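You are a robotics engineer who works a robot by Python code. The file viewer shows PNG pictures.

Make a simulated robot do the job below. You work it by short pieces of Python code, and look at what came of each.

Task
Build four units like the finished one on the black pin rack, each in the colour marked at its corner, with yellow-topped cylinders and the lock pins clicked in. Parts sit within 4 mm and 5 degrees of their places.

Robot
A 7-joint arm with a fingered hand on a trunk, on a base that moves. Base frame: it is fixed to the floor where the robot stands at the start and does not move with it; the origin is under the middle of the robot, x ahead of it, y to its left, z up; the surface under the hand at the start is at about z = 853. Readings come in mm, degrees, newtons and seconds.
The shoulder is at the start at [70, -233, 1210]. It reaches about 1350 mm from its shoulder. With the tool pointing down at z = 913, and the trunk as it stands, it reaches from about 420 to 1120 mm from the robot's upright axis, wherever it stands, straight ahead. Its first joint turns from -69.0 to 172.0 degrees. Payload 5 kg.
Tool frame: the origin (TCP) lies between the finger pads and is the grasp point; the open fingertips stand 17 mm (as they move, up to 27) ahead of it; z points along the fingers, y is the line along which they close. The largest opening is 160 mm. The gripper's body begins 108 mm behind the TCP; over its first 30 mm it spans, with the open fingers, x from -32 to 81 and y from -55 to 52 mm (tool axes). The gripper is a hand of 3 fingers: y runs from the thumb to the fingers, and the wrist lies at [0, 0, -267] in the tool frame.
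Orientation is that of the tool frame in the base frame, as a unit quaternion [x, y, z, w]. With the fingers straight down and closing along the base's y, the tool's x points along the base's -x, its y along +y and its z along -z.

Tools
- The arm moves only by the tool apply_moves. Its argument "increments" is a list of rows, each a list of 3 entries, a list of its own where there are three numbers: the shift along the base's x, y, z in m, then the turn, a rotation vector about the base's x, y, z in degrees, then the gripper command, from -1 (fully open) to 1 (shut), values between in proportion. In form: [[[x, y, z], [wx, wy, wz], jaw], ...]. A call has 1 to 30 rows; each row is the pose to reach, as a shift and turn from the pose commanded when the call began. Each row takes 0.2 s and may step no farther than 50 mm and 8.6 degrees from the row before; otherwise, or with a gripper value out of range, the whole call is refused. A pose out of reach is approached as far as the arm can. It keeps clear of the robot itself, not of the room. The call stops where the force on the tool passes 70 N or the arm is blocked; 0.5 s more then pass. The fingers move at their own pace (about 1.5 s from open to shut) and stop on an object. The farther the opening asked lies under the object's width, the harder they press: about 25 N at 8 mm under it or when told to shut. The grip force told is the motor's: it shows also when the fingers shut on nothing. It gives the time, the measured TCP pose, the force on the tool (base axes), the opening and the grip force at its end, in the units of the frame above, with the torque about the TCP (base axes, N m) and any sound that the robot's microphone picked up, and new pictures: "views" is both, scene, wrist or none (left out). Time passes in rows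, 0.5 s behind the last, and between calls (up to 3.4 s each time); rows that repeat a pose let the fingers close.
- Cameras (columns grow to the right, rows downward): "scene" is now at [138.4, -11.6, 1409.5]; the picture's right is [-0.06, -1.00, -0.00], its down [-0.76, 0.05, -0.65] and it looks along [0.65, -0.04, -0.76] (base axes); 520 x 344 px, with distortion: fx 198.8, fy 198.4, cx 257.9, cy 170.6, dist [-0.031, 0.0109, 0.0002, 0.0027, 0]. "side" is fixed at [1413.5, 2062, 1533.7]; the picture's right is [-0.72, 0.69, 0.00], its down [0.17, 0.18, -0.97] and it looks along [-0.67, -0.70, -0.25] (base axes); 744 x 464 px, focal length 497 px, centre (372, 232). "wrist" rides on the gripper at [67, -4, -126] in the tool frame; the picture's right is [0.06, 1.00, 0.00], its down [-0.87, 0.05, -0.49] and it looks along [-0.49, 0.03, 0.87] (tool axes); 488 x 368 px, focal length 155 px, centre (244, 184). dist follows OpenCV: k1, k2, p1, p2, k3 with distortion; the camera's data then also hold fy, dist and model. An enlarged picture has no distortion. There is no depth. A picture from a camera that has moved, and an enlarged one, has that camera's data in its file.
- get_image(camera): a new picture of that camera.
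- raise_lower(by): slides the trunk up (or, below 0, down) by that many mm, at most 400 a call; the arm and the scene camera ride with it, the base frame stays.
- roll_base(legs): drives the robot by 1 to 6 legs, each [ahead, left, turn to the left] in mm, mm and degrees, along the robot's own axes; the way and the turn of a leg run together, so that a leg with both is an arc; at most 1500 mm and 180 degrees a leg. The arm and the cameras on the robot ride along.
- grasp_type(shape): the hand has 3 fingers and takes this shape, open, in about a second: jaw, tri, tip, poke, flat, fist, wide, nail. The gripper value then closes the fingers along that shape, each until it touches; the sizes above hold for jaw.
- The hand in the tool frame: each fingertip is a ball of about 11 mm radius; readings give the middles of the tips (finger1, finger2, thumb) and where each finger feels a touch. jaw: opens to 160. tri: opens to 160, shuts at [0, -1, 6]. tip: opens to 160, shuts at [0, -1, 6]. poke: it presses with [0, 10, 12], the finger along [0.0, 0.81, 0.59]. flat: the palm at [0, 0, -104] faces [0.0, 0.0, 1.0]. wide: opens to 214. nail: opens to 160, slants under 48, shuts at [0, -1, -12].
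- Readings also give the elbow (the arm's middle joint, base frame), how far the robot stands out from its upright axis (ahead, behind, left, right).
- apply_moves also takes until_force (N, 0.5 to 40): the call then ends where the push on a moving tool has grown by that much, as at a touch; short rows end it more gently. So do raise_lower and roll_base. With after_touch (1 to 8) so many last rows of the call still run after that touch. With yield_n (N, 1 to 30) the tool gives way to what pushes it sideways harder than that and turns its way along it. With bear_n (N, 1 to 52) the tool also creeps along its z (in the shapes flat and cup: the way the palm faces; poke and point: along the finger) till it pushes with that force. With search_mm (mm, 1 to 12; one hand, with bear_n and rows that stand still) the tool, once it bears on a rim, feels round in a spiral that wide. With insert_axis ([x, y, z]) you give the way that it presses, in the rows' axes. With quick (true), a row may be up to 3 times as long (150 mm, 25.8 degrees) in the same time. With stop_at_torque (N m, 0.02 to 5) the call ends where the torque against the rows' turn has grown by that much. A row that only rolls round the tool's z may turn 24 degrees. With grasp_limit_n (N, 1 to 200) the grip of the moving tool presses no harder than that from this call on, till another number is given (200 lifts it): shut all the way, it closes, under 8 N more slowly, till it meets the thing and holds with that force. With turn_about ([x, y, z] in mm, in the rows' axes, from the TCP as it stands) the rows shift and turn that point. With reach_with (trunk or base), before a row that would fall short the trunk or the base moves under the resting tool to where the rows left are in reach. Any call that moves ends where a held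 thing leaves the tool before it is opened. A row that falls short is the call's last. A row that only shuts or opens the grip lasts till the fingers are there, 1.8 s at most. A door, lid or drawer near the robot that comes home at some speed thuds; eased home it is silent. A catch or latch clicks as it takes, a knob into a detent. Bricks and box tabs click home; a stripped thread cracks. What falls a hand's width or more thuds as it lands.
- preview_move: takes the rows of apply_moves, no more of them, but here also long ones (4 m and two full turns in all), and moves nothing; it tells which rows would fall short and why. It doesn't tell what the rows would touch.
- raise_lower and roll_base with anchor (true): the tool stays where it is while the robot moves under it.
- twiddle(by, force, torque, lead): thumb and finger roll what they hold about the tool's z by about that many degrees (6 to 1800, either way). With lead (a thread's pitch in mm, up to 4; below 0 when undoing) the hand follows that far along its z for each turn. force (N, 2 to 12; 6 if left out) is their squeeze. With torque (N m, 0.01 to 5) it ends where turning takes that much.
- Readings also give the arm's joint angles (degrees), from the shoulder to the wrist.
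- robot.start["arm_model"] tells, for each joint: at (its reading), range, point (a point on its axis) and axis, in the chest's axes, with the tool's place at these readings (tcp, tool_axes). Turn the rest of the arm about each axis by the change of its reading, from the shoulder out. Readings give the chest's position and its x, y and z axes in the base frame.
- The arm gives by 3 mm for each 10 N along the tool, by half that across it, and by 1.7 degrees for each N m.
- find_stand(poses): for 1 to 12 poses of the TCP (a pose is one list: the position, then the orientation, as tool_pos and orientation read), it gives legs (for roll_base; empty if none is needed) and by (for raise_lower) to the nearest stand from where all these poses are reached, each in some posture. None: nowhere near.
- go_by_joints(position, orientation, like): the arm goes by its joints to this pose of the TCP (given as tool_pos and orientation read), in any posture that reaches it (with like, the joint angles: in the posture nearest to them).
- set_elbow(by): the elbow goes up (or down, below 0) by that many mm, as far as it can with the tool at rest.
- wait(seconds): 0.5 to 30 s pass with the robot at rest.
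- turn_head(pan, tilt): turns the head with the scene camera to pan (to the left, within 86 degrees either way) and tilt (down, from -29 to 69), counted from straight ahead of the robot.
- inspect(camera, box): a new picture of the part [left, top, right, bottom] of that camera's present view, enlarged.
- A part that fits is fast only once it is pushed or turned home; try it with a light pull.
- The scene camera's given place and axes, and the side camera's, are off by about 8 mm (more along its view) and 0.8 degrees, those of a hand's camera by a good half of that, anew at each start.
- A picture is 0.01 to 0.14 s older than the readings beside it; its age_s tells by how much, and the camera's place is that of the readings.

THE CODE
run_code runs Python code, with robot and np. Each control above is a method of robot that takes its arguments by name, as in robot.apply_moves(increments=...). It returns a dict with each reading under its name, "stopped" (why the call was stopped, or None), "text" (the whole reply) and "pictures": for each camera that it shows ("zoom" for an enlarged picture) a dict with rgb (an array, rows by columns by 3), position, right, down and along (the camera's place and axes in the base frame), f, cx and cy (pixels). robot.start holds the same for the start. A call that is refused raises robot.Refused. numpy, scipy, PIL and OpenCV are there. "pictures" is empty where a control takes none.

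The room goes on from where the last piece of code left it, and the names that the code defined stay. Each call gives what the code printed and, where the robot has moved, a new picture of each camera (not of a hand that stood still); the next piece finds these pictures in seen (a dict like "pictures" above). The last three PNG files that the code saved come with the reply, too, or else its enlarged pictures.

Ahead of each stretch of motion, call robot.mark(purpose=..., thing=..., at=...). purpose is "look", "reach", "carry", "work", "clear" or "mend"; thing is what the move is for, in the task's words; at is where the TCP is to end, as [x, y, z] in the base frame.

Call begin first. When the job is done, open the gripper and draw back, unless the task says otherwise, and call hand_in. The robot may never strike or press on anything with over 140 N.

Request:
begin()

```text
The code runs in /workdir/runs/start0.
clock: 0.0
tool_pos: [592.3, -362.4, 1193.8]
orientation: [0.001, 1.0, 0.0, 0.0]
force: [0.1, -0.4, -0.4]
torque: [0.01, -0.01, -0.03]
finger_gap: 159.8
grasp_force: 0.0
shape: jaw
fingertips: [[14.5, 89.4, 6.6], [-16.1, 90.2, 6.1], [0.2, -92.0, 5.2]]
joint angles: [-12.5, 141.6, 26.1, 120.1, -63.6, 44.1, 59.2]
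elbow: [198.6, -568.3, 1640.9]
trunk travel left (down, up): [-600.0, 340.0]
robot x, y, heading: [3.9, -0.1, -0.1]
stands out: [657.0, 280.0, 280.0, 675.0]
chest position: [3.1, -5.3, 1209.0]
chest axes: [[1.0, 0.0, -0.0028], [0.0, 1.0, 0.0044], [0.0028, -0.0044, 1.0]]
head pan, tilt: [-3.6, 49.1]
at 0 s; pictures: scene, wrist, side
```

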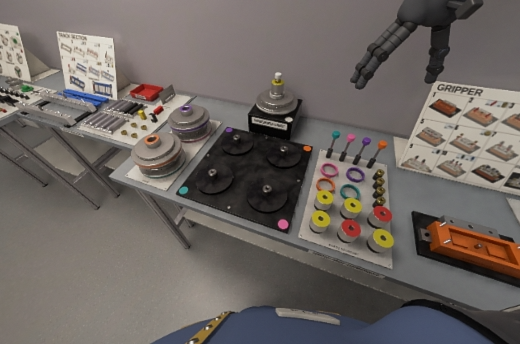

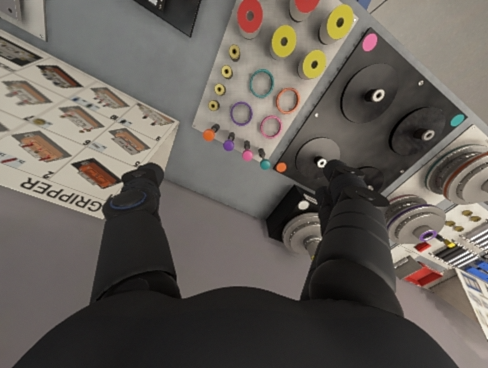

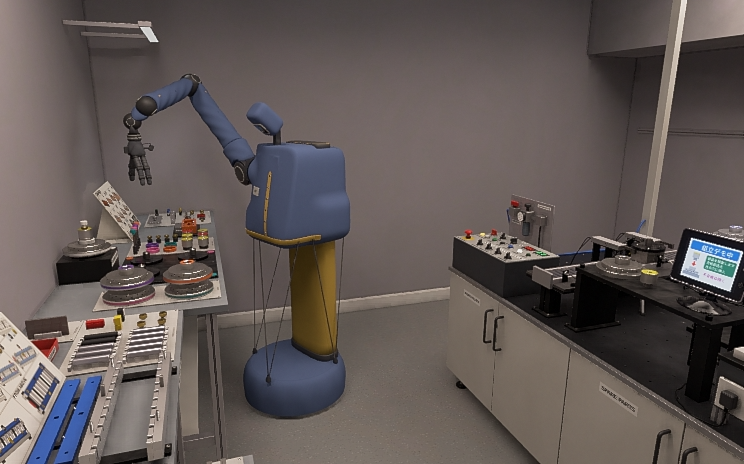

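```python
from PIL import Image
import pickle, json
print(robot.start.keys())
print(robot.start['arm_model'])
def save(p,name,scale=1):
    im=Image.fromarray(p['rgb'].astype(np.uint8))
    if scale!=1: im=im.resize((int(im.width*scale),int(im.height*scale)),Image.LANCZOS)
    im.save(name)
def zoom(cam,box,name=None):
    r=robot.inspect(camera=cam,box=box)
    p=r['pictures']['zoom']
    if name: save(p,name)
    return p
z1=zoom('scene',[240,60,320,140],'a.png')
z2=zoom('scene',[120,95,220,195],'b.png')
z3=zoom('scene',[290,120,410,270],'c.png')
print({k:v for k,v in z1.items() if k!='rgb'}, z1['rgb'].shape)
```

```text
dict_keys(['stopped', 'text', 'clock', 'tool_pos', 'orientation', 'force', 'torque', 'finger_gap', 'grasp_force', 'shape', 'fingertips', 'joint angles', 'elbow', 'trunk travel left (down, up)', 'robot x, y, heading', 'stands out', 'chest position', 'chest axes', 'head pan, tilt', 'pictures', 'arm_model'])
{'at': [-12.5, 141.57, 26.07, 120.06, -63.57, 44.08, 59.22], 'range': [[-66.0, 170.0], [-23.0, 147.0], [-147.0, 147.0], [2.0, 144.0], [-84.0, 84.0], [-115.0, 115.0], [-172.0, 172.0]], 'point': [[66.7, -140.0, 1.3], [66.7, -227.9, 1.7], [94.9, -332.1, 131.1], [196.0, -562.1, 435.8], [527.1, -317.9, 326.0], [583.7, -352.0, 258.8], [584.0, -352.5, 203.8]], 'axis': [[0.0, -1.0, 0.0044], [-0.9769, 0.0009, 0.2137], [0.1674, -0.6182, 0.768], [-0.3099, 0.7065, 0.6362], [0.6137, -0.3624, 0.7014], [0.5123, 0.8588, -0.0045], [0.0047, -0.008, -1.0]], 'slides': [False, False, False, False, False, False, False], 'tcp': [585.0, -354.2, -7.9], 'tool_axes': [[-1.0, 0.0005, -0.0047], [0.0005, 1.0, -0.008], [0.0047, -0.008, -1.0]]}
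{'position': array([ 138.4,  -11.6, 1409.5]), 'right': array([-0.063 , -0.998 , -0.0042]), 'down': array([-0.7557,  0.0505, -0.653 ]), 'along': array([ 0.6519, -0.038 , -0.7574]), 'f': 848.5, 'cx': 165.4, 'cy': 477.7, 'age_s': 0.041} (347, 520, 3)
at 0 s; pictures: a.png, b.png, c.png
```

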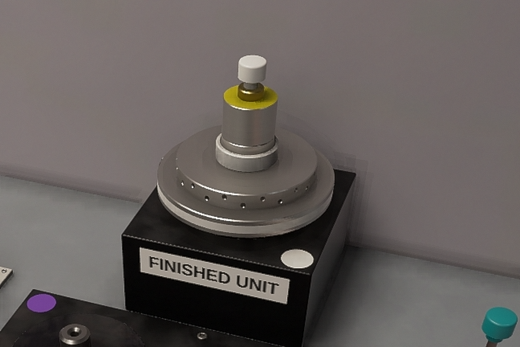

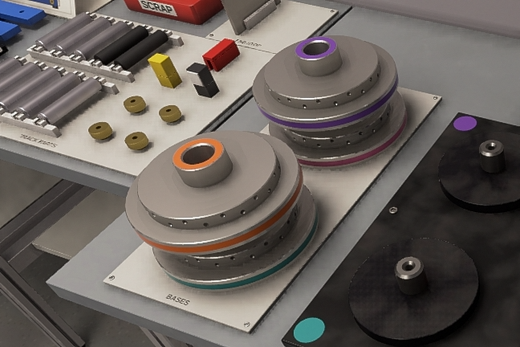

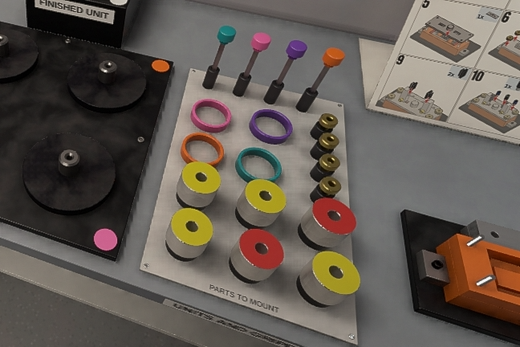

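```python
z4=zoom('side',[45,205,135,290],'a.png')
z5=zoom('side',[90,215,230,315],'b.png')
z6=zoom('scene',[258,65,298,115],'c.png')
for z in (z4,z5,z6): print({k:v for k,v in z.items() if k!='rgb'}, z['rgb'].shape)
for k,p in robot.start['pictures'].items(): print(k,{a:v for a,v in p.items() if a!='rgb'})
```

```text
{'position': array([1413.5, 2062. , 1533.7]), 'right': array([-0.7211,  0.6928,  0.    ]), 'down': array([ 0.1722,  0.1793, -0.9686]), 'along': array([-0.6711, -0.6985, -0.2486]), 'f': 2713.0, 'cx': 1911.4, 'cy': 147.4, 'age_s': 0.053} (464, 744, 3)
{'position': array([1413.5, 2062. , 1533.7]), 'right': array([-0.7211,  0.6928,  0.    ]), 'down': array([ 0.1722,  0.1793, -0.9686]), 'along': array([-0.6711, -0.6985, -0.2486]), 'f': 2306.1, 'cx': 1355.7, 'cy': 78.9, 'age_s': 0.053} (464, 744, 3)
{'position': array([ 138.4,  -11.6, 1409.5]), 'right': array([-0.063 , -0.998 , -0.0042]), 'down': array([-0.7557,  0.0505, -0.653 ]), 'along': array([ 0.6519, -0.038 , -0.7574]), 'f': 1353.5, 'cx': 123.2, 'cy': 726.5, 'age_s': 0.041} (347, 520, 3)
scene {'position': array([ 138.4,  -11.6, 1409.5]), 'right': array([-0.063 , -0.998 , -0.0042]), 'down': array([-0.7557,  0.0505, -0.653 ]), 'along': array([ 0.6519, -0.038 , -0.7574]), 'f': 198.8, 'cx': 257.9, 'cy': 170.6, 'fy': 198.4, 'dist': array([-0.031 ,  0.0109,  0.0002,  0.0027,  0.    ]), 'model': 'radial', 'age_s': 0.041}
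wrist {'position': array([ 527.3, -368.6, 1319.4]), 'right': array([-0.0599,  0.9982,  0.0022]), 'down': array([0.8698, 0.0511, 0.4909]), 'along': array([ 0.4899,  0.0313, -0.8712]), 'f': 155.3, 'cx': 244.0, 'cy': 184.0, 'age_s': 0.042}
side {'position': array([1413.5, 2062. , 1533.7]), 'right': array([-0.7211,  0.6928,  0.    ]), 'down': array([ 0.1722,  0.1793, -0.9686]), 'along': array([-0.6711, -0.6985, -0.2486]), 'f': 497.0, 'cx': 372.0, 'cy': 232.0, 'age_s': 0.053}
at 0 s; pictures: a.png, b.png, c.png
```

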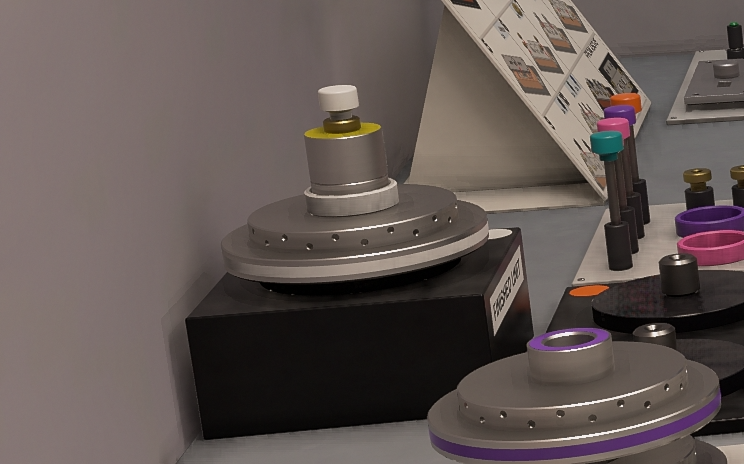

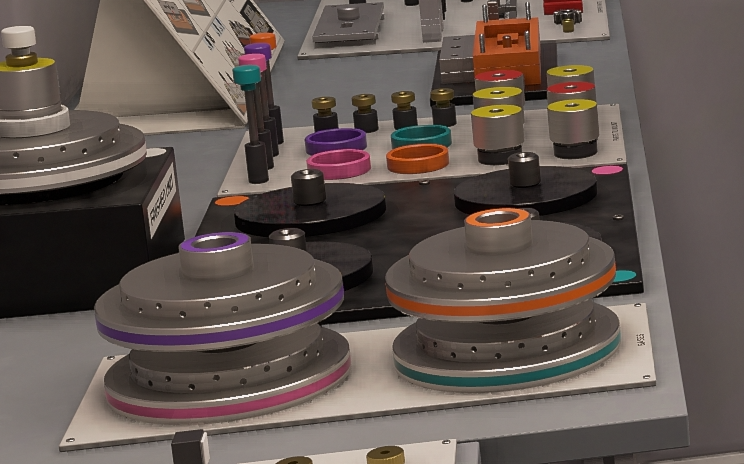

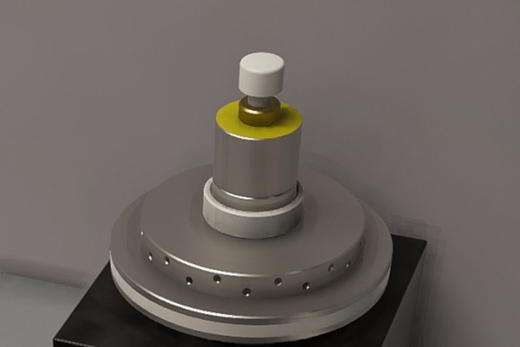

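```python
w1=zoom('wrist',[195,30,305,175],'a.png')
w2=zoom('wrist',[225,0,365,100],'b.png')
w3=zoom('wrist',[320,20,488,200],'c.png')
for z in (w1,w2,w3): print({k:v for k,v in z.items() if k!='rgb'}, z['rgb'].shape)
```

```text
{'position': array([ 527.3, -368.6, 1319.4]), 'right': array([-0.0599,  0.9982,  0.0022]), 'down': array([0.8698, 0.0511, 0.4909]), 'along': array([ 0.4899,  0.0313, -0.8712]), 'f': 394.1, 'cx': 228.8, 'cy': 390.8, 'age_s': 0.042} (368, 488, 3)
{'position': array([ 527.3, -368.6, 1319.4]), 'right': array([-0.0599,  0.9982,  0.0022]), 'down': array([0.8698, 0.0511, 0.4909]), 'along': array([ 0.4899,  0.0313, -0.8712]), 'f': 541.3, 'cx': 66.2, 'cy': 641.4, 'age_s': 0.042} (368, 488, 3)
{'position': array([ 527.3, -368.6, 1319.4]), 'right': array([-0.0599,  0.9982,  0.0022]), 'down': array([0.8698, 0.0511, 0.4909]), 'along': array([ 0.4899,  0.0313, -0.8712]), 'f': 317.5, 'cx': -10.8, 'cy': 335.3, 'age_s': 0.042} (368, 488, 3)
at 0 s; pictures: a.png, b.png, c.png
```

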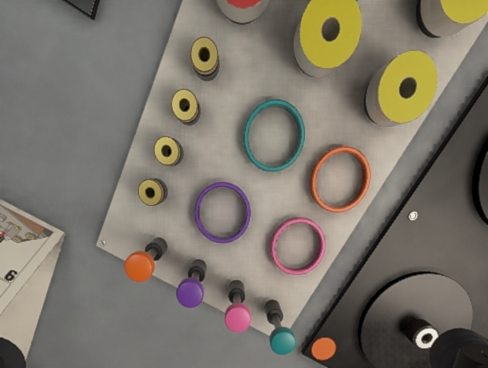

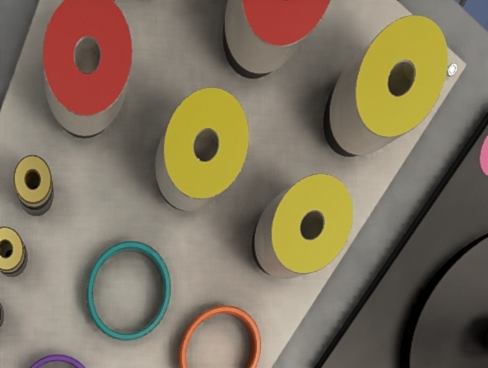

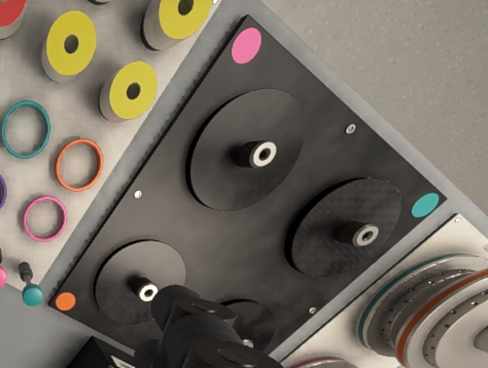

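```python
s1=zoom('side',[128,218,178,258],'a.png')
s2=zoom('side',[168,222,218,258],'b.png')
s3=zoom('scene',[320,125,395,185],'c.png')
```

```text
at 0 s; pictures: a.png, b.png, c.png
```

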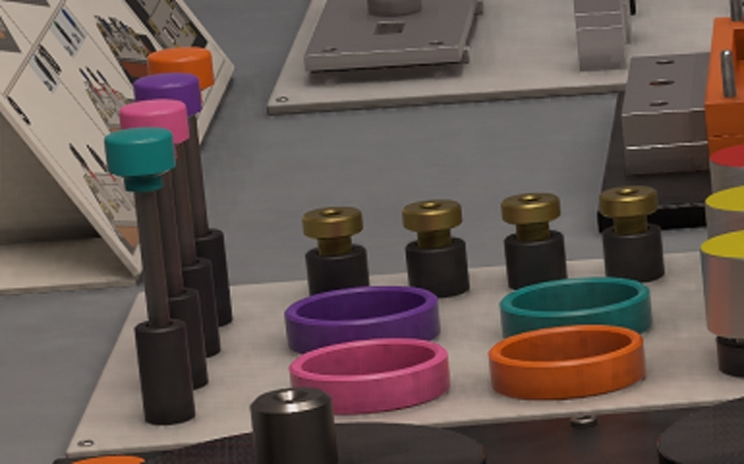

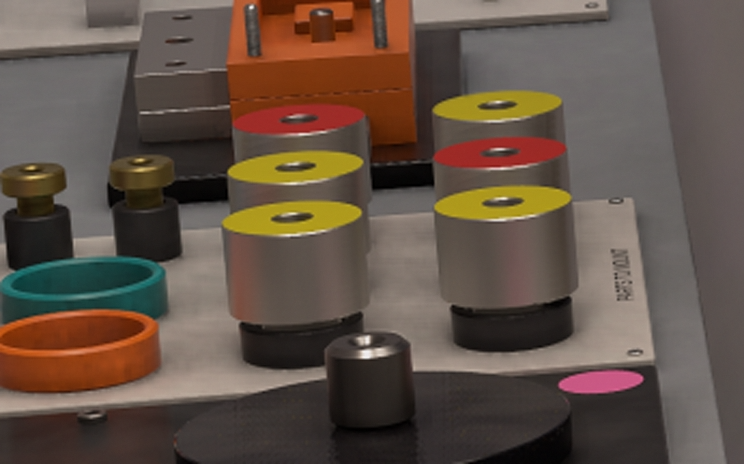

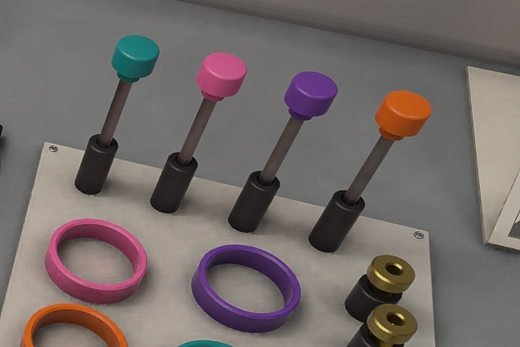

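```python
import cv2, time
from scipy.spatial.transform import Rotation as Rot
from scipy.optimize import least_squares
SIZE={'scene':(520,344),'side':(744,464),'wrist':(488,368)}
def mosaic(cam,box,mag=6):
    W,H=SIZE[cam]
    tw,th=W/mag,H/mag
    l,t,r,b=box
    nx=max(1,int(np.ceil((r-l-4)/(tw-5)))); ny=max(1,int(np.ceil((b-t-4)/(th-5))))
    xs=np.linspace(l,max(l,r-tw),nx); ys=np.linspace(t,max(t,b-th),ny)
    tiles=[]
    for y in ys:
        for x in xs:
            x0=int(min(round(x),W-int(tw))); y0=int(min(round(y),H-int(th)))
            tiles.append(robot.inspect(camera=cam,box=[x0,y0,x0+int(tw),y0+int(th)])['pictures']['zoom'])
    f0={'scene':198.8,'side':497.,'wrist':155.3}[cam]*mag
    ext=np.array([[(-p['cx'])/p['f'],(-p['cy'])/p['f'],(p['rgb'].shape[1]-p['cx'])/p['f'],(p['rgb'].shape[0]-p['cy'])/p['f']] for p in tiles])
    x0,y0=ext[:,0].min(),ext[:,1].min(); x1,y1=ext[:,2].max(),ext[:,3].max()
    w,h=int((x1-x0)*f0),int((y1-y0)*f0); cx,cy=-x0*f0,-y0*f0
    acc=np.zeros((h,w,3),np.float32); wt=np.zeros((h,w),np.float32)
    for p in tiles:
        s=f0/p['f']
        M=np.array([[s,0,cx-0.5-s*(p['cx']-0.5)],[0,s,cy-0.5-s*(p['cy']-0.5)]])
        hh,ww=p['rgb'].shape[:2]
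        wy=np.minimum(np.arange(hh)+1,hh-np.arange(hh)); wx=np.minimum(np.arange(ww)+1,ww-np.arange(ww))
        m=np.minimum(np.minimum.outer(wy,wx),20).astype(np.float32)**2
        a=cv2.warpAffine(p['rgb'].astype(np.float32),M,(w,h),flags=cv2.INTER_LINEAR,borderMode=cv2.BORDER_REPLICATE)
        mm=cv2.warpAffine(m,M,(w,h),flags=cv2.INTER_LINEAR)
        acc+=a*mm[...,None]; wt+=mm
    out={k:np.array(tiles[0][k],float) for k in ('position','right','down','along')}
    out.update(rgb=np.clip(acc/np.maximum(wt,1e-6)[...,None],0,255).astype(np.uint8),f=f0,cx=cx,cy=cy,cam=cam)
    return out
t0=time.time()
MS0=mosaic('scene',[100,55,420,290]); print(time.time()-t0, MS0['rgb'].shape)
MD0=mosaic('side',[45,120,235,315]); print(time.time()-t0, MD0['rgb'].shape)
MW0=mosaic('wrist',[185,0,488,275]); print(time.time()-t0, MW0['rgb'].shape)
save(MS0,'ms0.png');save(MD0,'md0.png');save(MW0,'mw0.png')
pickle.dump((MS0,MD0,MW0),open('m0.pkl','wb'))
```

```text
17.883728742599487 (1450, 1954, 3)
24.73182487487793 (1172, 1140, 3)
41.170982837677 (1650, 1818, 3)
at 0 s; pictures: ms0.png, md0.png, mw0.png
```

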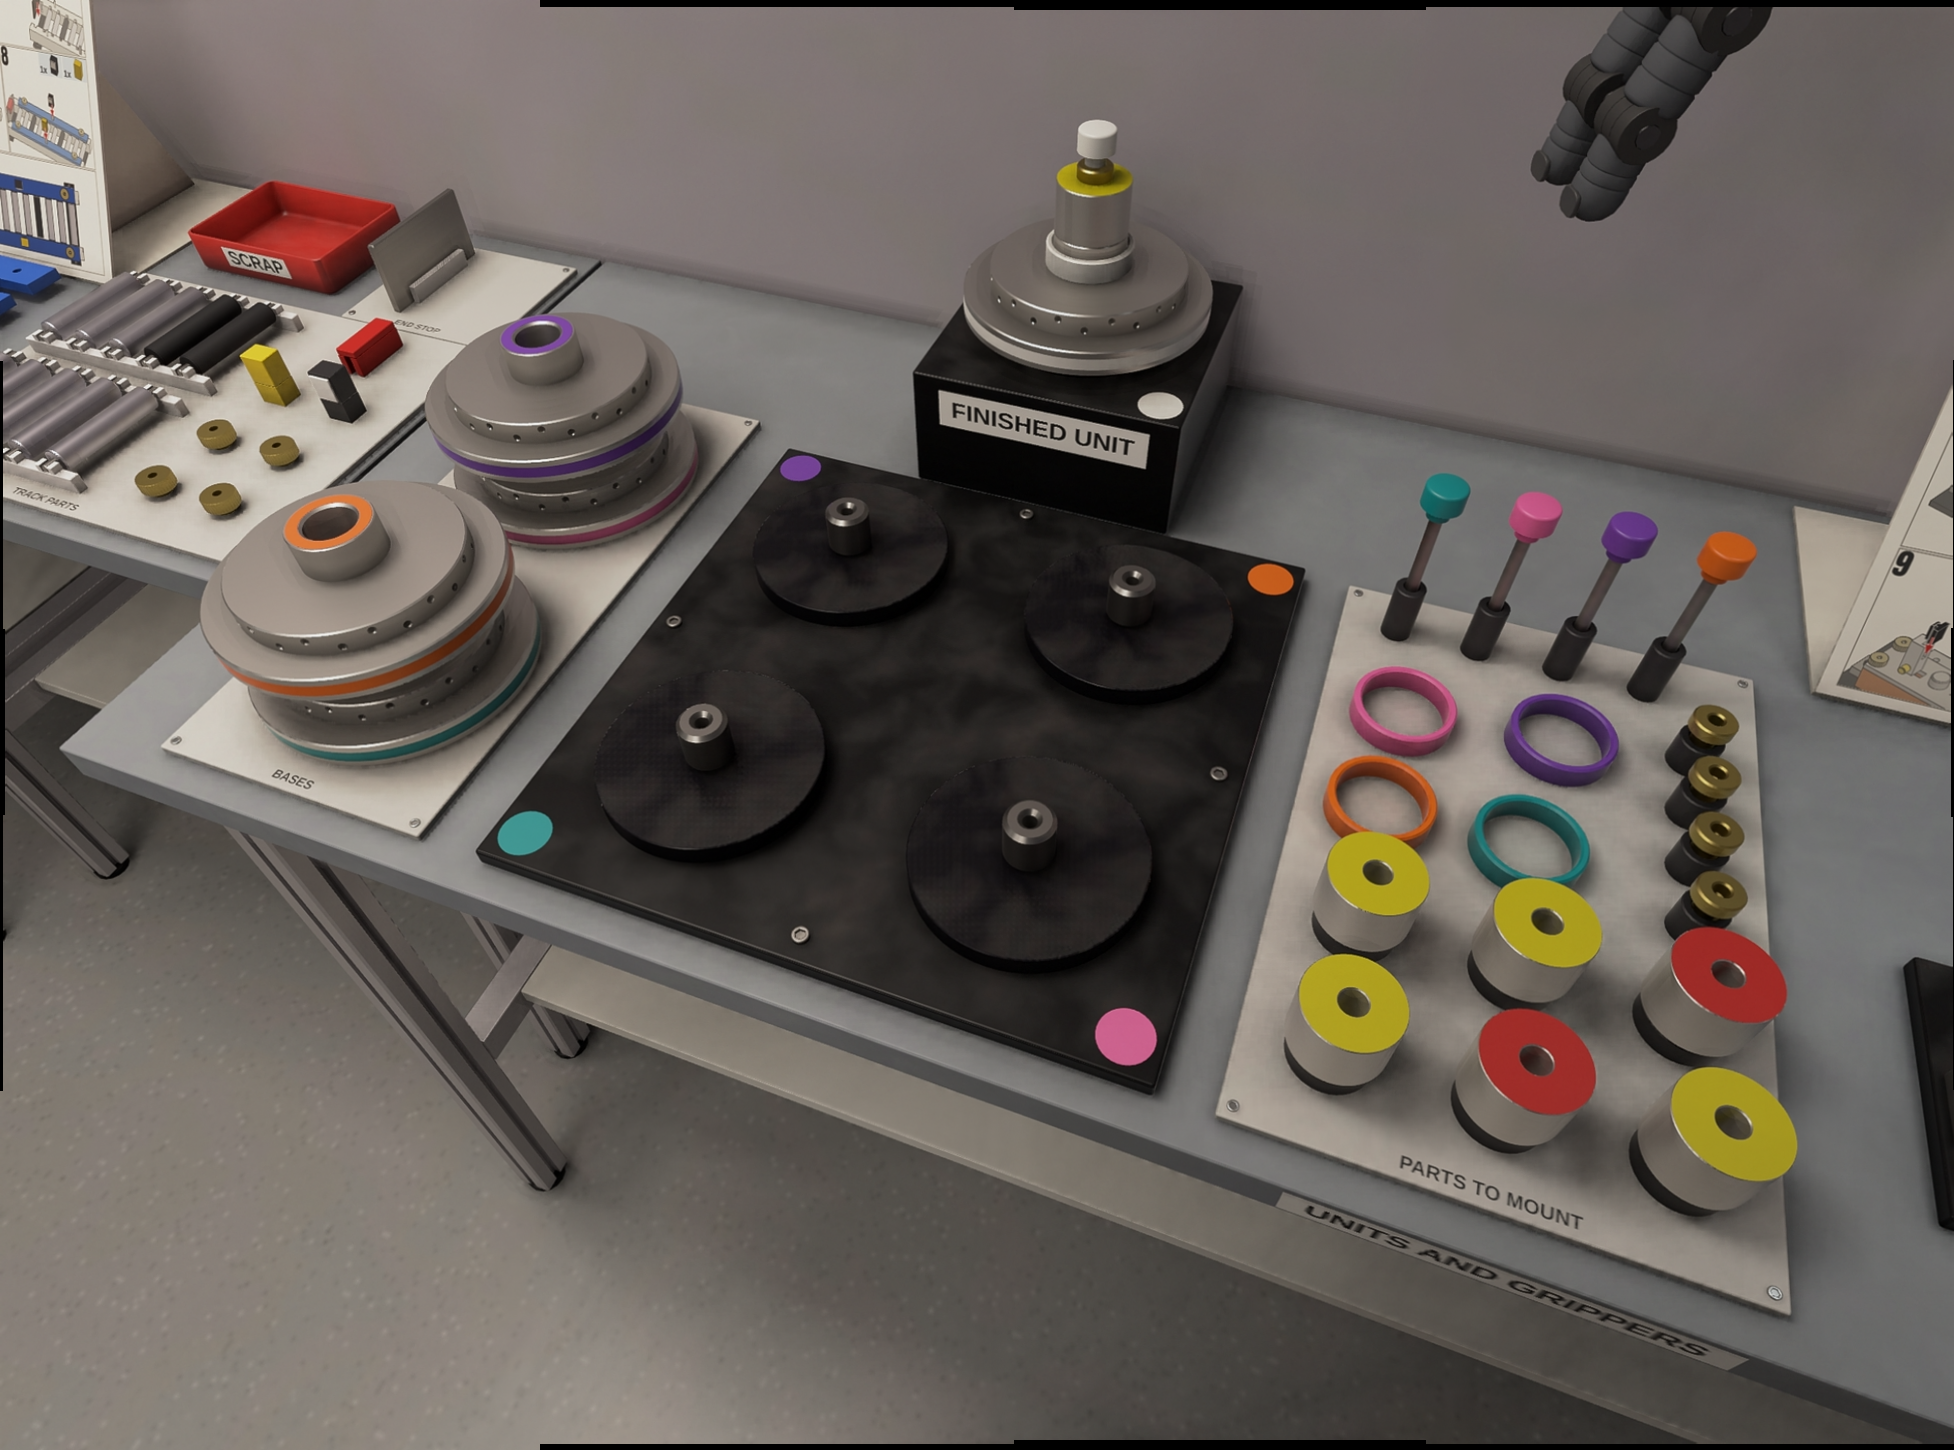

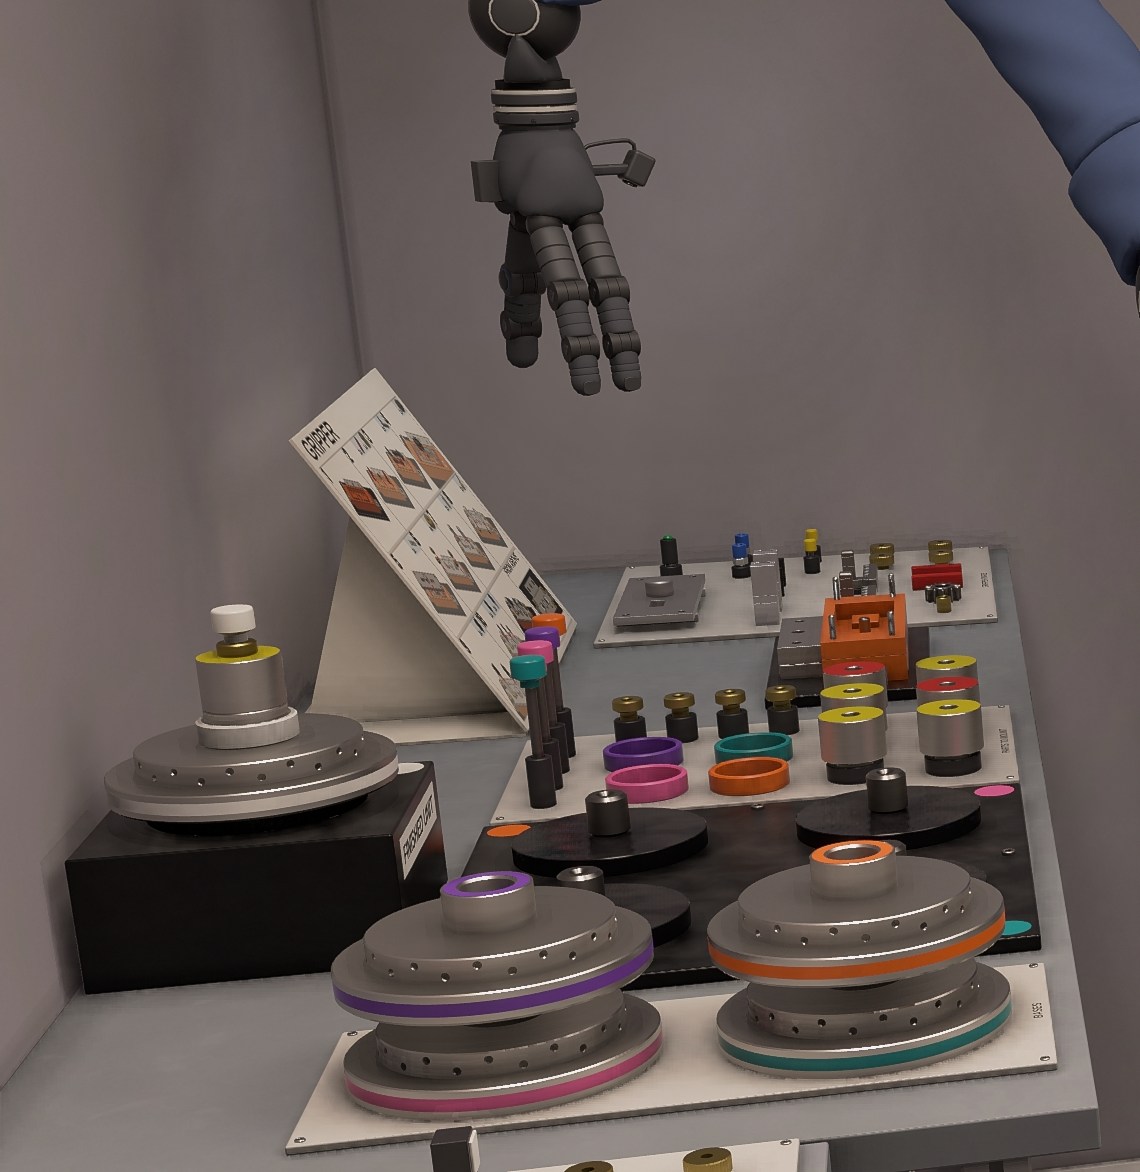

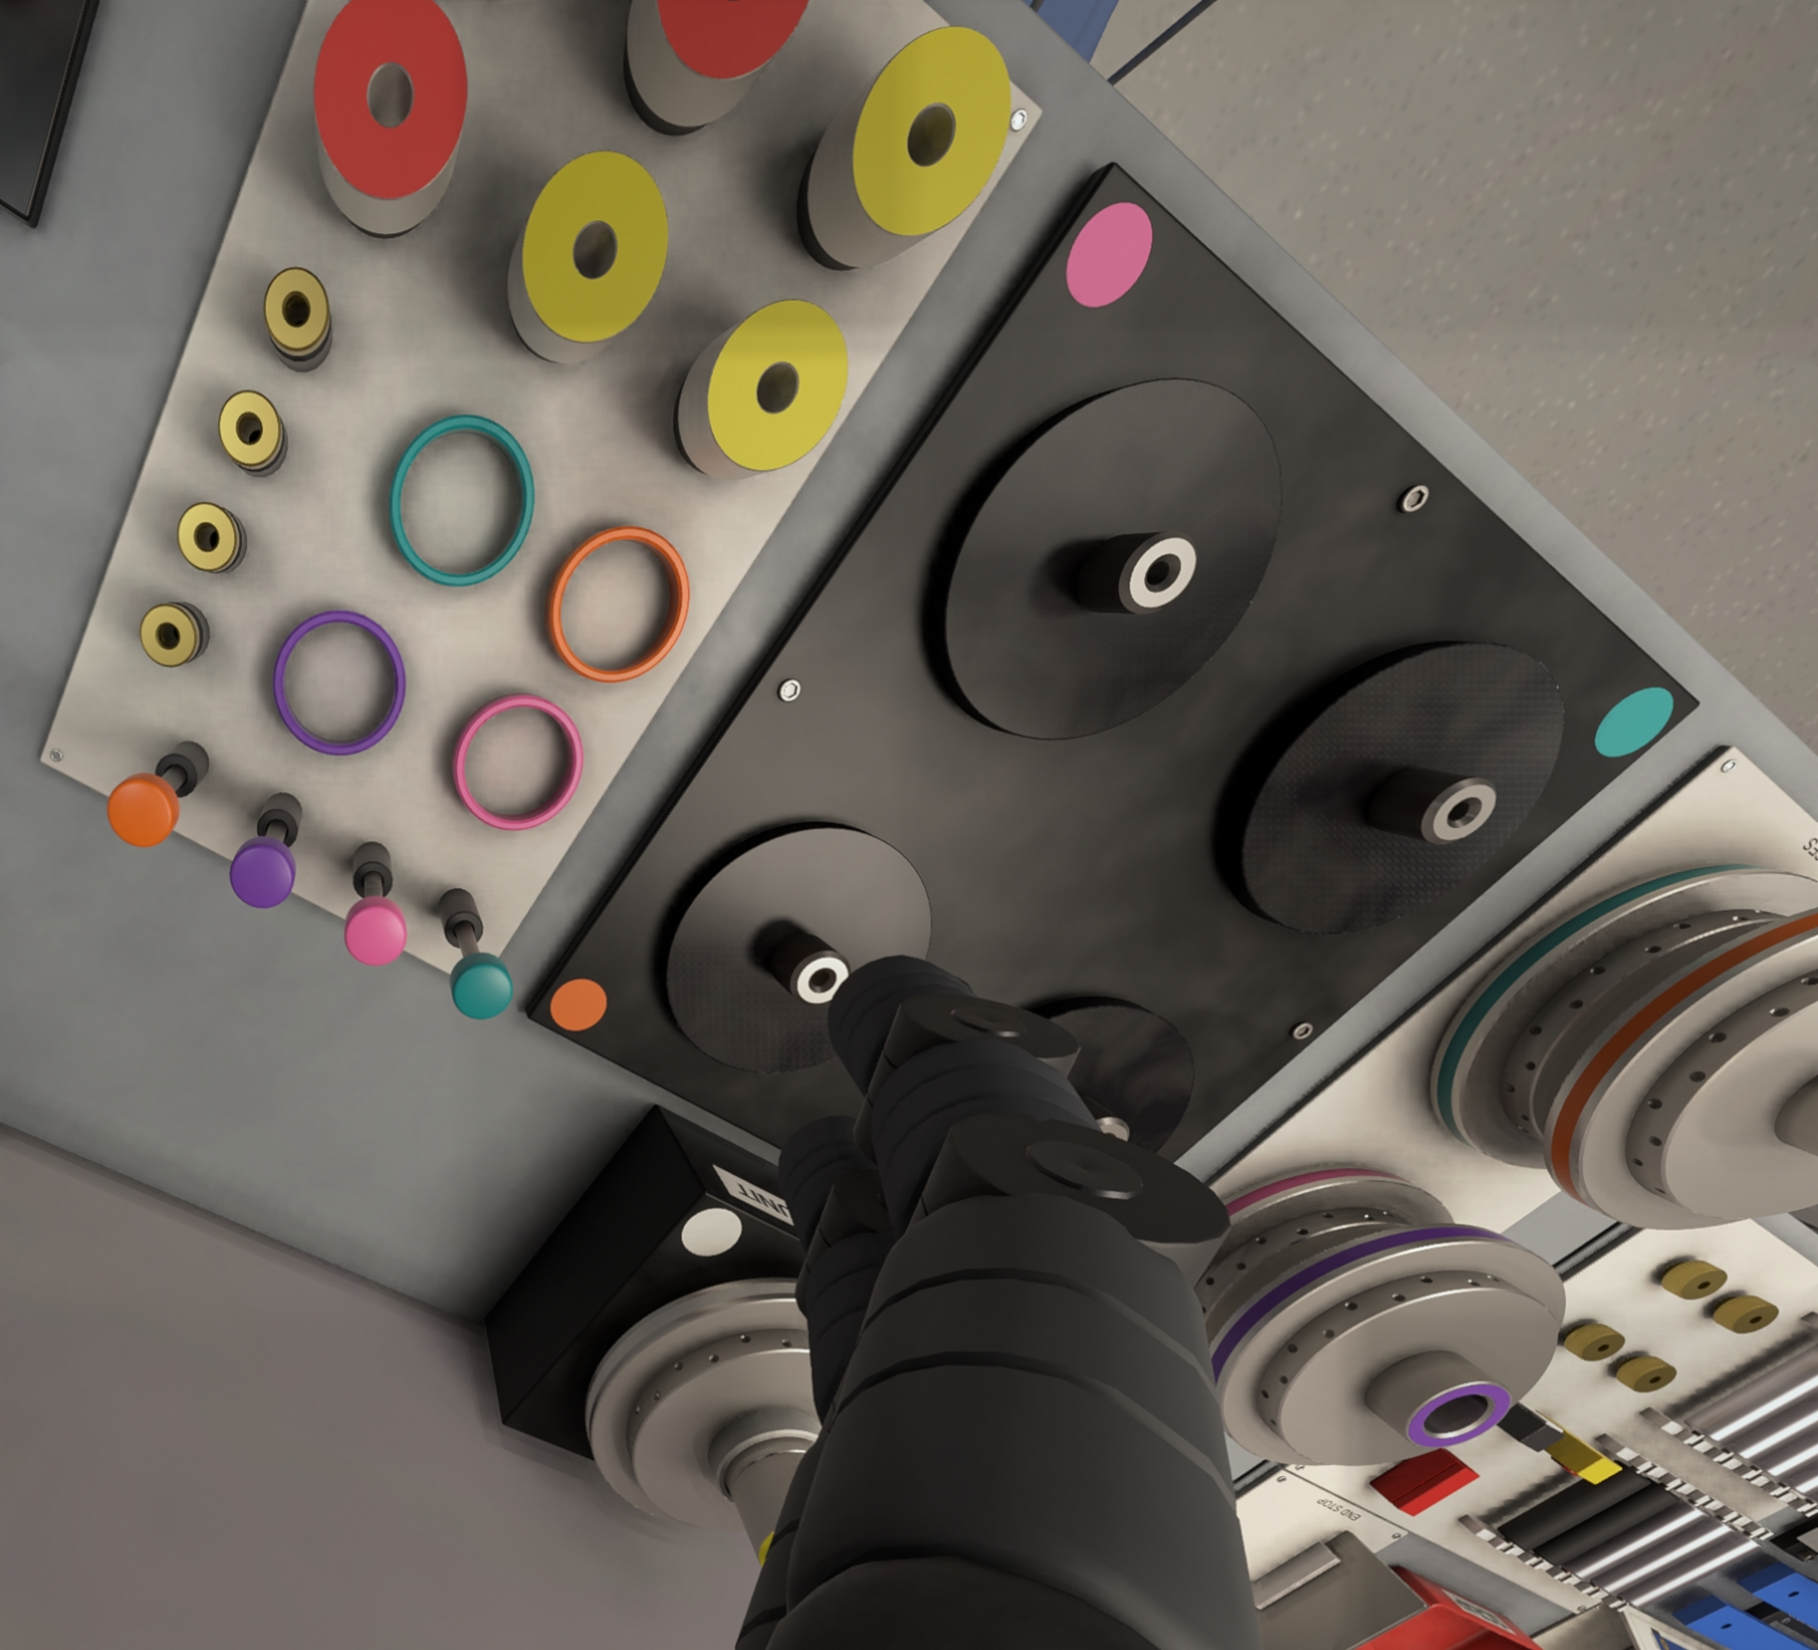

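```python
def camR(p):
    R=np.array([p['right'],p['down'],p['along']],float).T
    u,s,vt=np.linalg.svd(R); return u@vt
def corr(p,d):
    "camera with correction d=(dx,dy,dz mm in cam axes, rx,ry,rz deg in cam axes)"
    R=camR(p); q=dict(p)
    q['position']=np.array(p['position'],float)+R@np.array(d[:3])
    R2=R@Rot.from_rotvec(np.radians(d[3:6])).as_matrix()
    q['right'],q['down'],q['along']=R2.T
    return q
def proj(p,X):
    X=np.atleast_2d(X); c=(X-p['position'])@np.array([p['right'],p['down'],p['along']]).T
    return np.stack([p['cx']+p['f']*c[:,0]/c[:,2],p['cy']+p['f']*c[:,1]/c[:,2]],1)
def ray(p,uv):
    d=np.array(p['along'])+np.array(p['right'])*(uv[0]-p['cx'])/p['f']+np.array(p['down'])*(uv[1]-p['cy'])/p['f']
    return d/np.linalg.norm(d)
def onz(p,uv,z):
    d=ray(p,uv); return p['position']+d*(z-p['position'][2])/d[2]
def tri(ps,uvs):
    A=np.zeros((3,3));b=np.zeros(3)
    for p,uv in zip(ps,uvs):
        d=ray(p,uv);M=np.eye(3)-np.outer(d,d);A+=M;b+=M@p['position']
    return np.linalg.solve(A,b)
N=None
OBS={'dot_or':[(1270,579),(507,831),(578,1004)],'dot_te':[(525,833),N,(1634,721)],'dot_pi':[(1126,1036),(994,790),(1109,254)],
'rs_l':[(674,621),N,(1302,1030)],'rs_r':[(1218,773),(757,806),(790,690)],'rs_f':[(800,934),(1008,851),(1414,497)],
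'rp_pu':[(847,508),(580,872),N],'rp_or':[(1133,577),(606,795),(822,980)],'rp_te':[(702,719),N,(1465,810)],'rp_pi':[(1029,818),(886,773),(1162,571)],
'ts_bl':[(1358,594),(498,819),N],'ts_br':[(1743,683),N,(56,755)],'ts_fl':[(1232,1105),(1010,777),(1019,119)],'ts_fr':[(1774,1293),(1002,707),N],
'Y1':[(1378,872),(851,714),(778,386)],'Y2':[(1547,921),(853,691),(595,249)],'R1':[(1728,973),(854,668),(390,95)],'Y3':[(1353,1002),(948,707),(931,134)],'R2':[(1536,1060),(947,684),N],'Y4':[(1733,1122),(946,662),N],
'B1':[(1715,719),(627,701),(168,635)],'B2':[(1716,773),(679,697),(207,537)],'B3':[(1718,829),(730,693),(248,428)],'B4':[(1721,890),(781,690),(296,308)],
'P_te':[(1446,488),(528,660),(482,991)],'P_pi':[(1538,506),(534,645),(375,935)],'P_pu':[(1632,527),(541,631),(262,876)],'P_or':[(1730,548),(548,618),(142,812)],
'H_or':[(329,520),(852,852),N],'H_pu':[(537,334),(486,884),(1458,1414)],
'bs_fl':[(176,740),(1045,1058),N],'bs_fr':[(415,823),(1034,967),(1728,765)],'bs_br':[(749,423),(352,1034),N],
'dot_fin':[(1160,405),N,(711,1232)],
'R_pi':[(1403,704),(647,775),(518,762)],'R_pu':[(1562,732),(643,747),(339,683)],'R_or':[(1380,795),(749,768),(620,603)],'R_te':[(1529,835),(753,743),(463,498)],
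'F_top':[(1097,131),(232,610),N]}
cams0=[MS0,MD0,MW0]
names=list(OBS)
X0=np.array([tri([c for c,o in zip(cams0,OBS[n]) if o],[o for o in OBS[n] if o]) for n in names])
groups=[['dot_or','dot_te','dot_pi'],['rp_pu','rp_or','rp_te','rp_pi'],['Y1','Y2','Y3','Y4','R1','R2'],['B1','B2','B3','B4'],['P_te','P_pi','P_pu','P_or'],['H_or','H_pu'],['ts_bl','ts_br','ts_fl','ts_fr','bs_fl','bs_fr','bs_br'],['R_pi','R_pu','R_or','R_te']]
def res(x):
    cs=[corr(c,x[6*i:6*i+6]) for i,c in enumerate(cams0)]; X=x[18:].reshape(-1,3); r=[]
    for j,n in enumerate(names):
        for c,o in zip(cs,OBS[n]):
            if o: r+=list((proj(c,X[j])[0]-np.array(o)-0.5)/1.0)
    for i,s in enumerate([1,1,0.55]): r+=list(x[6*i:6*i+3]/(5*s))+list(x[6*i+3:6*i+6]/(0.5*s))
    for g in groups:
        z=np.array([X[names.index(n),2] for n in g]); r+=list((z-z.mean())/0.2)
    return np.array(r)
sol=least_squares(res,np.r_[np.zeros(18),X0.ravel()],loss='soft_l1')
print(sol.x[:18].reshape(3,6).round(2), np.sqrt(np.mean(sol.fun**2)))
PT={n:sol.x[18:].reshape(-1,3)[j] for j,n in enumerate(names)}
for n in names: print(n,PT[n].round(1))
DC={'scene':sol.x[0:6],'side':sol.x[6:12],'wrist':sol.x[12:18]}
```

```text
[[-5.14  0.06  7.71  0.02  0.05  0.48]
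 [ 1.04  6.52  1.09  0.25 -0.04 -0.37]
 [-1.32  0.46 -4.1   0.17 -0.38 -0.24]] 0.5857561331498791
dot_or [ 717.4 -239.8  857.1]
dot_te [546.  222.1 857.1]
dot_pi [400.5 -94.1 857.2]
rs_l [706.5 154.  859.4]
rs_r [ 556.7 -171.4  859.1]
rs_f [468.5  66.3 858.9]
rp_pu [759.6  38.4 900.8]
rp_or [ 679.2 -137.   900.9]
rp_te [583.6 119.2 900.9]
rp_pi [503.1 -56.  900.8]
ts_bl [ 705.6 -297.8  851.2]
ts_br [ 607.  -511.4  851.2]
ts_fl [ 364.6 -140.   851.2]
ts_fr [ 265.6 -353.8  851.2]
Y1 [ 455.2 -223.8  903.8]
Y2 [ 422.  -296.4  903.7]
R1 [ 388.8 -369.   903.7]
Y3 [ 387.6 -192.6  903.7]
R2 [ 353.9 -265.1  903.7]
Y4 [ 320.6 -337.7  903.7]
B1 [ 549.9 -448.7  888.6]
B2 [ 513.6 -431.7  888.5]
B3 [ 477.3 -415.4  888.5]
B4 [ 440.8 -398.5  888.6]
P_te [ 668.  -310.6  968.3]
P_pi [ 647.2 -356.2  968.4]
P_pu [ 626.3 -401.2  968.4]
P_or [ 605.1 -446.1  968.4]
H_or [692.2 325.2 966.9]
H_pu [877.5 239.8 966.9]
bs_fl [635.4 447.7 851.3]
bs_fr [562.3 288.7 851.1]
bs_br [929.7 118.6 851.2]
dot_fin [ 804.7 -172.   937.8]
R_pi [ 594.5 -291.2  865.8]
R_pu [ 565.8 -376.4  865.8]
R_or [ 527.4 -256.9  865.8]
R_te [ 494.2 -329.1  865.8]
F_top [ 904.5 -134.4 1074.1]
at 0 s; pictures: none, as the robot has not moved
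```

```python
from scipy.ndimage import map_coordinates, gaussian_filter
CS=[corr(c,DC[c['cam']]) for c in cams0]
def circ(c,r,ang,axis=None):
    a=np.radians(ang)
    P=np.stack([r*np.cos(a),r*np.sin(a),0*a],1)
    if axis is not None: P=P@axis.T
    return np.array(c)+P
def crop(p,box,scale=3,circles=(),pts=(),grid=0,gain=1.0,gamma=1.0):
    l,t,r,b=[int(v) for v in box]
    l=max(l,0);t=max(t,0)
    im=p['rgb'][t:b,l:r]
    im=np.clip(255*(im/255.*gain)**gamma,0,255).astype(np.uint8)
    im=cv2.resize(im,None,fx=scale,fy=scale,interpolation=cv2.INTER_CUBIC)
    for cc in circles:
        uv=(proj(p,circ(cc[0],cc[1],np.arange(0,360,4.)))-[l,t])*scale
        for u,v in uv: cv2.circle(im,(int(u),int(v)),1,cc[2] if len(cc)>2 else (0,255,0),-1)
    for q in pts:
        u,v=(np.array(q[:2])-[l,t])*scale; cv2.circle(im,(int(u),int(v)),1,(255,0,0),-1)
    if grid:
        for x in range((l//grid+1)*grid,r,grid):
            cv2.line(im,(int((x-l)*scale),0),(int((x-l)*scale),8),(255,255,0),1); cv2.putText(im,str(x),(int((x-l)*scale)-12,20),0,0.4,(255,255,0),1)
        for y in range((t//grid+1)*grid,b,grid):
            cv2.line(im,(0,int((y-t)*scale)),(8,int((y-t)*scale)),(255,255,0),1); cv2.putText(im,str(y),(10,int((y-t)*scale)+4),0,0.4,(255,255,0),1)
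    return im
def rectify(p,c,rr=(-100,100),zz=(850,1000),s=6,gamma=0.8):
    "resample on the vertical plane through c facing the camera"
    d=np.array(c[:2])-p['position'][:2]; d/=np.linalg.norm(d); e=np.array([d[1],-d[0]])
    a=np.arange(rr[0],rr[1],1/s); z=np.arange(zz[1],zz[0],-1/s)
    A,Z=np.meshgrid(a,z); X=np.stack([c[0]+A*e[0],c[1]+A*e[1],Z],-1).reshape(-1,3)
    uv=proj(p,X).reshape(A.shape+(2,)).astype(np.float32)-0.5
    im=cv2.remap(p['rgb'],uv[...,0],uv[...,1],cv2.INTER_CUBIC)
    im=np.clip(255*(im/255.)**gamma,0,255).astype(np.uint8)
    for x in range(int(np.ceil(rr[0]/10))*10,int(rr[1]),10):
        u=int((x-rr[0])*s); cv2.line(im,(u,0),(u,10),(255,255,0),1); cv2.putText(im,str(x),(u-10,22),0,0.4,(255,255,0),1)
        for y in range(int(np.ceil(zz[0]/10))*10,int(zz[1]),10):
            cv2.circle(im,(u,int((zz[1]-y)*s)),1,(0,255,0),-1)
    for y in range(int(np.ceil(zz[0]/10))*10,int(zz[1]),10):
        v=int((zz[1]-y)*s); cv2.line(im,(0,v),(10,v),(255,255,0),1); cv2.putText(im,str(y),(12,v+4),0,0.4,(255,255,0),1)
    return im
def sv(im,n): Image.fromarray(im).save(n)
sv(rectify(CS[1],PT['F_top'],(-100,100),(920,1090),7),'a.png')
sv(rectify(CS[1],PT['H_or'],(-100,100),(820,990),7),'b.png')
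sv(np.hstack([rectify(CS[1],PT['Y3'],(-35,35),(835,980),7),rectify(CS[1],PT['P_te'],(-20,20),(835,980),7),rectify(CS[1],PT['B2'],(-20,20),(835,980),7),rectify(CS[1],PT['R_or'],(-35,35),(835,980),7),rectify(CS[1],PT['rp_pi'],(-25,25),(835,980),7)]),'c.png')
```

```text
at 0 s; pictures: a.png, b.png, c.png
```

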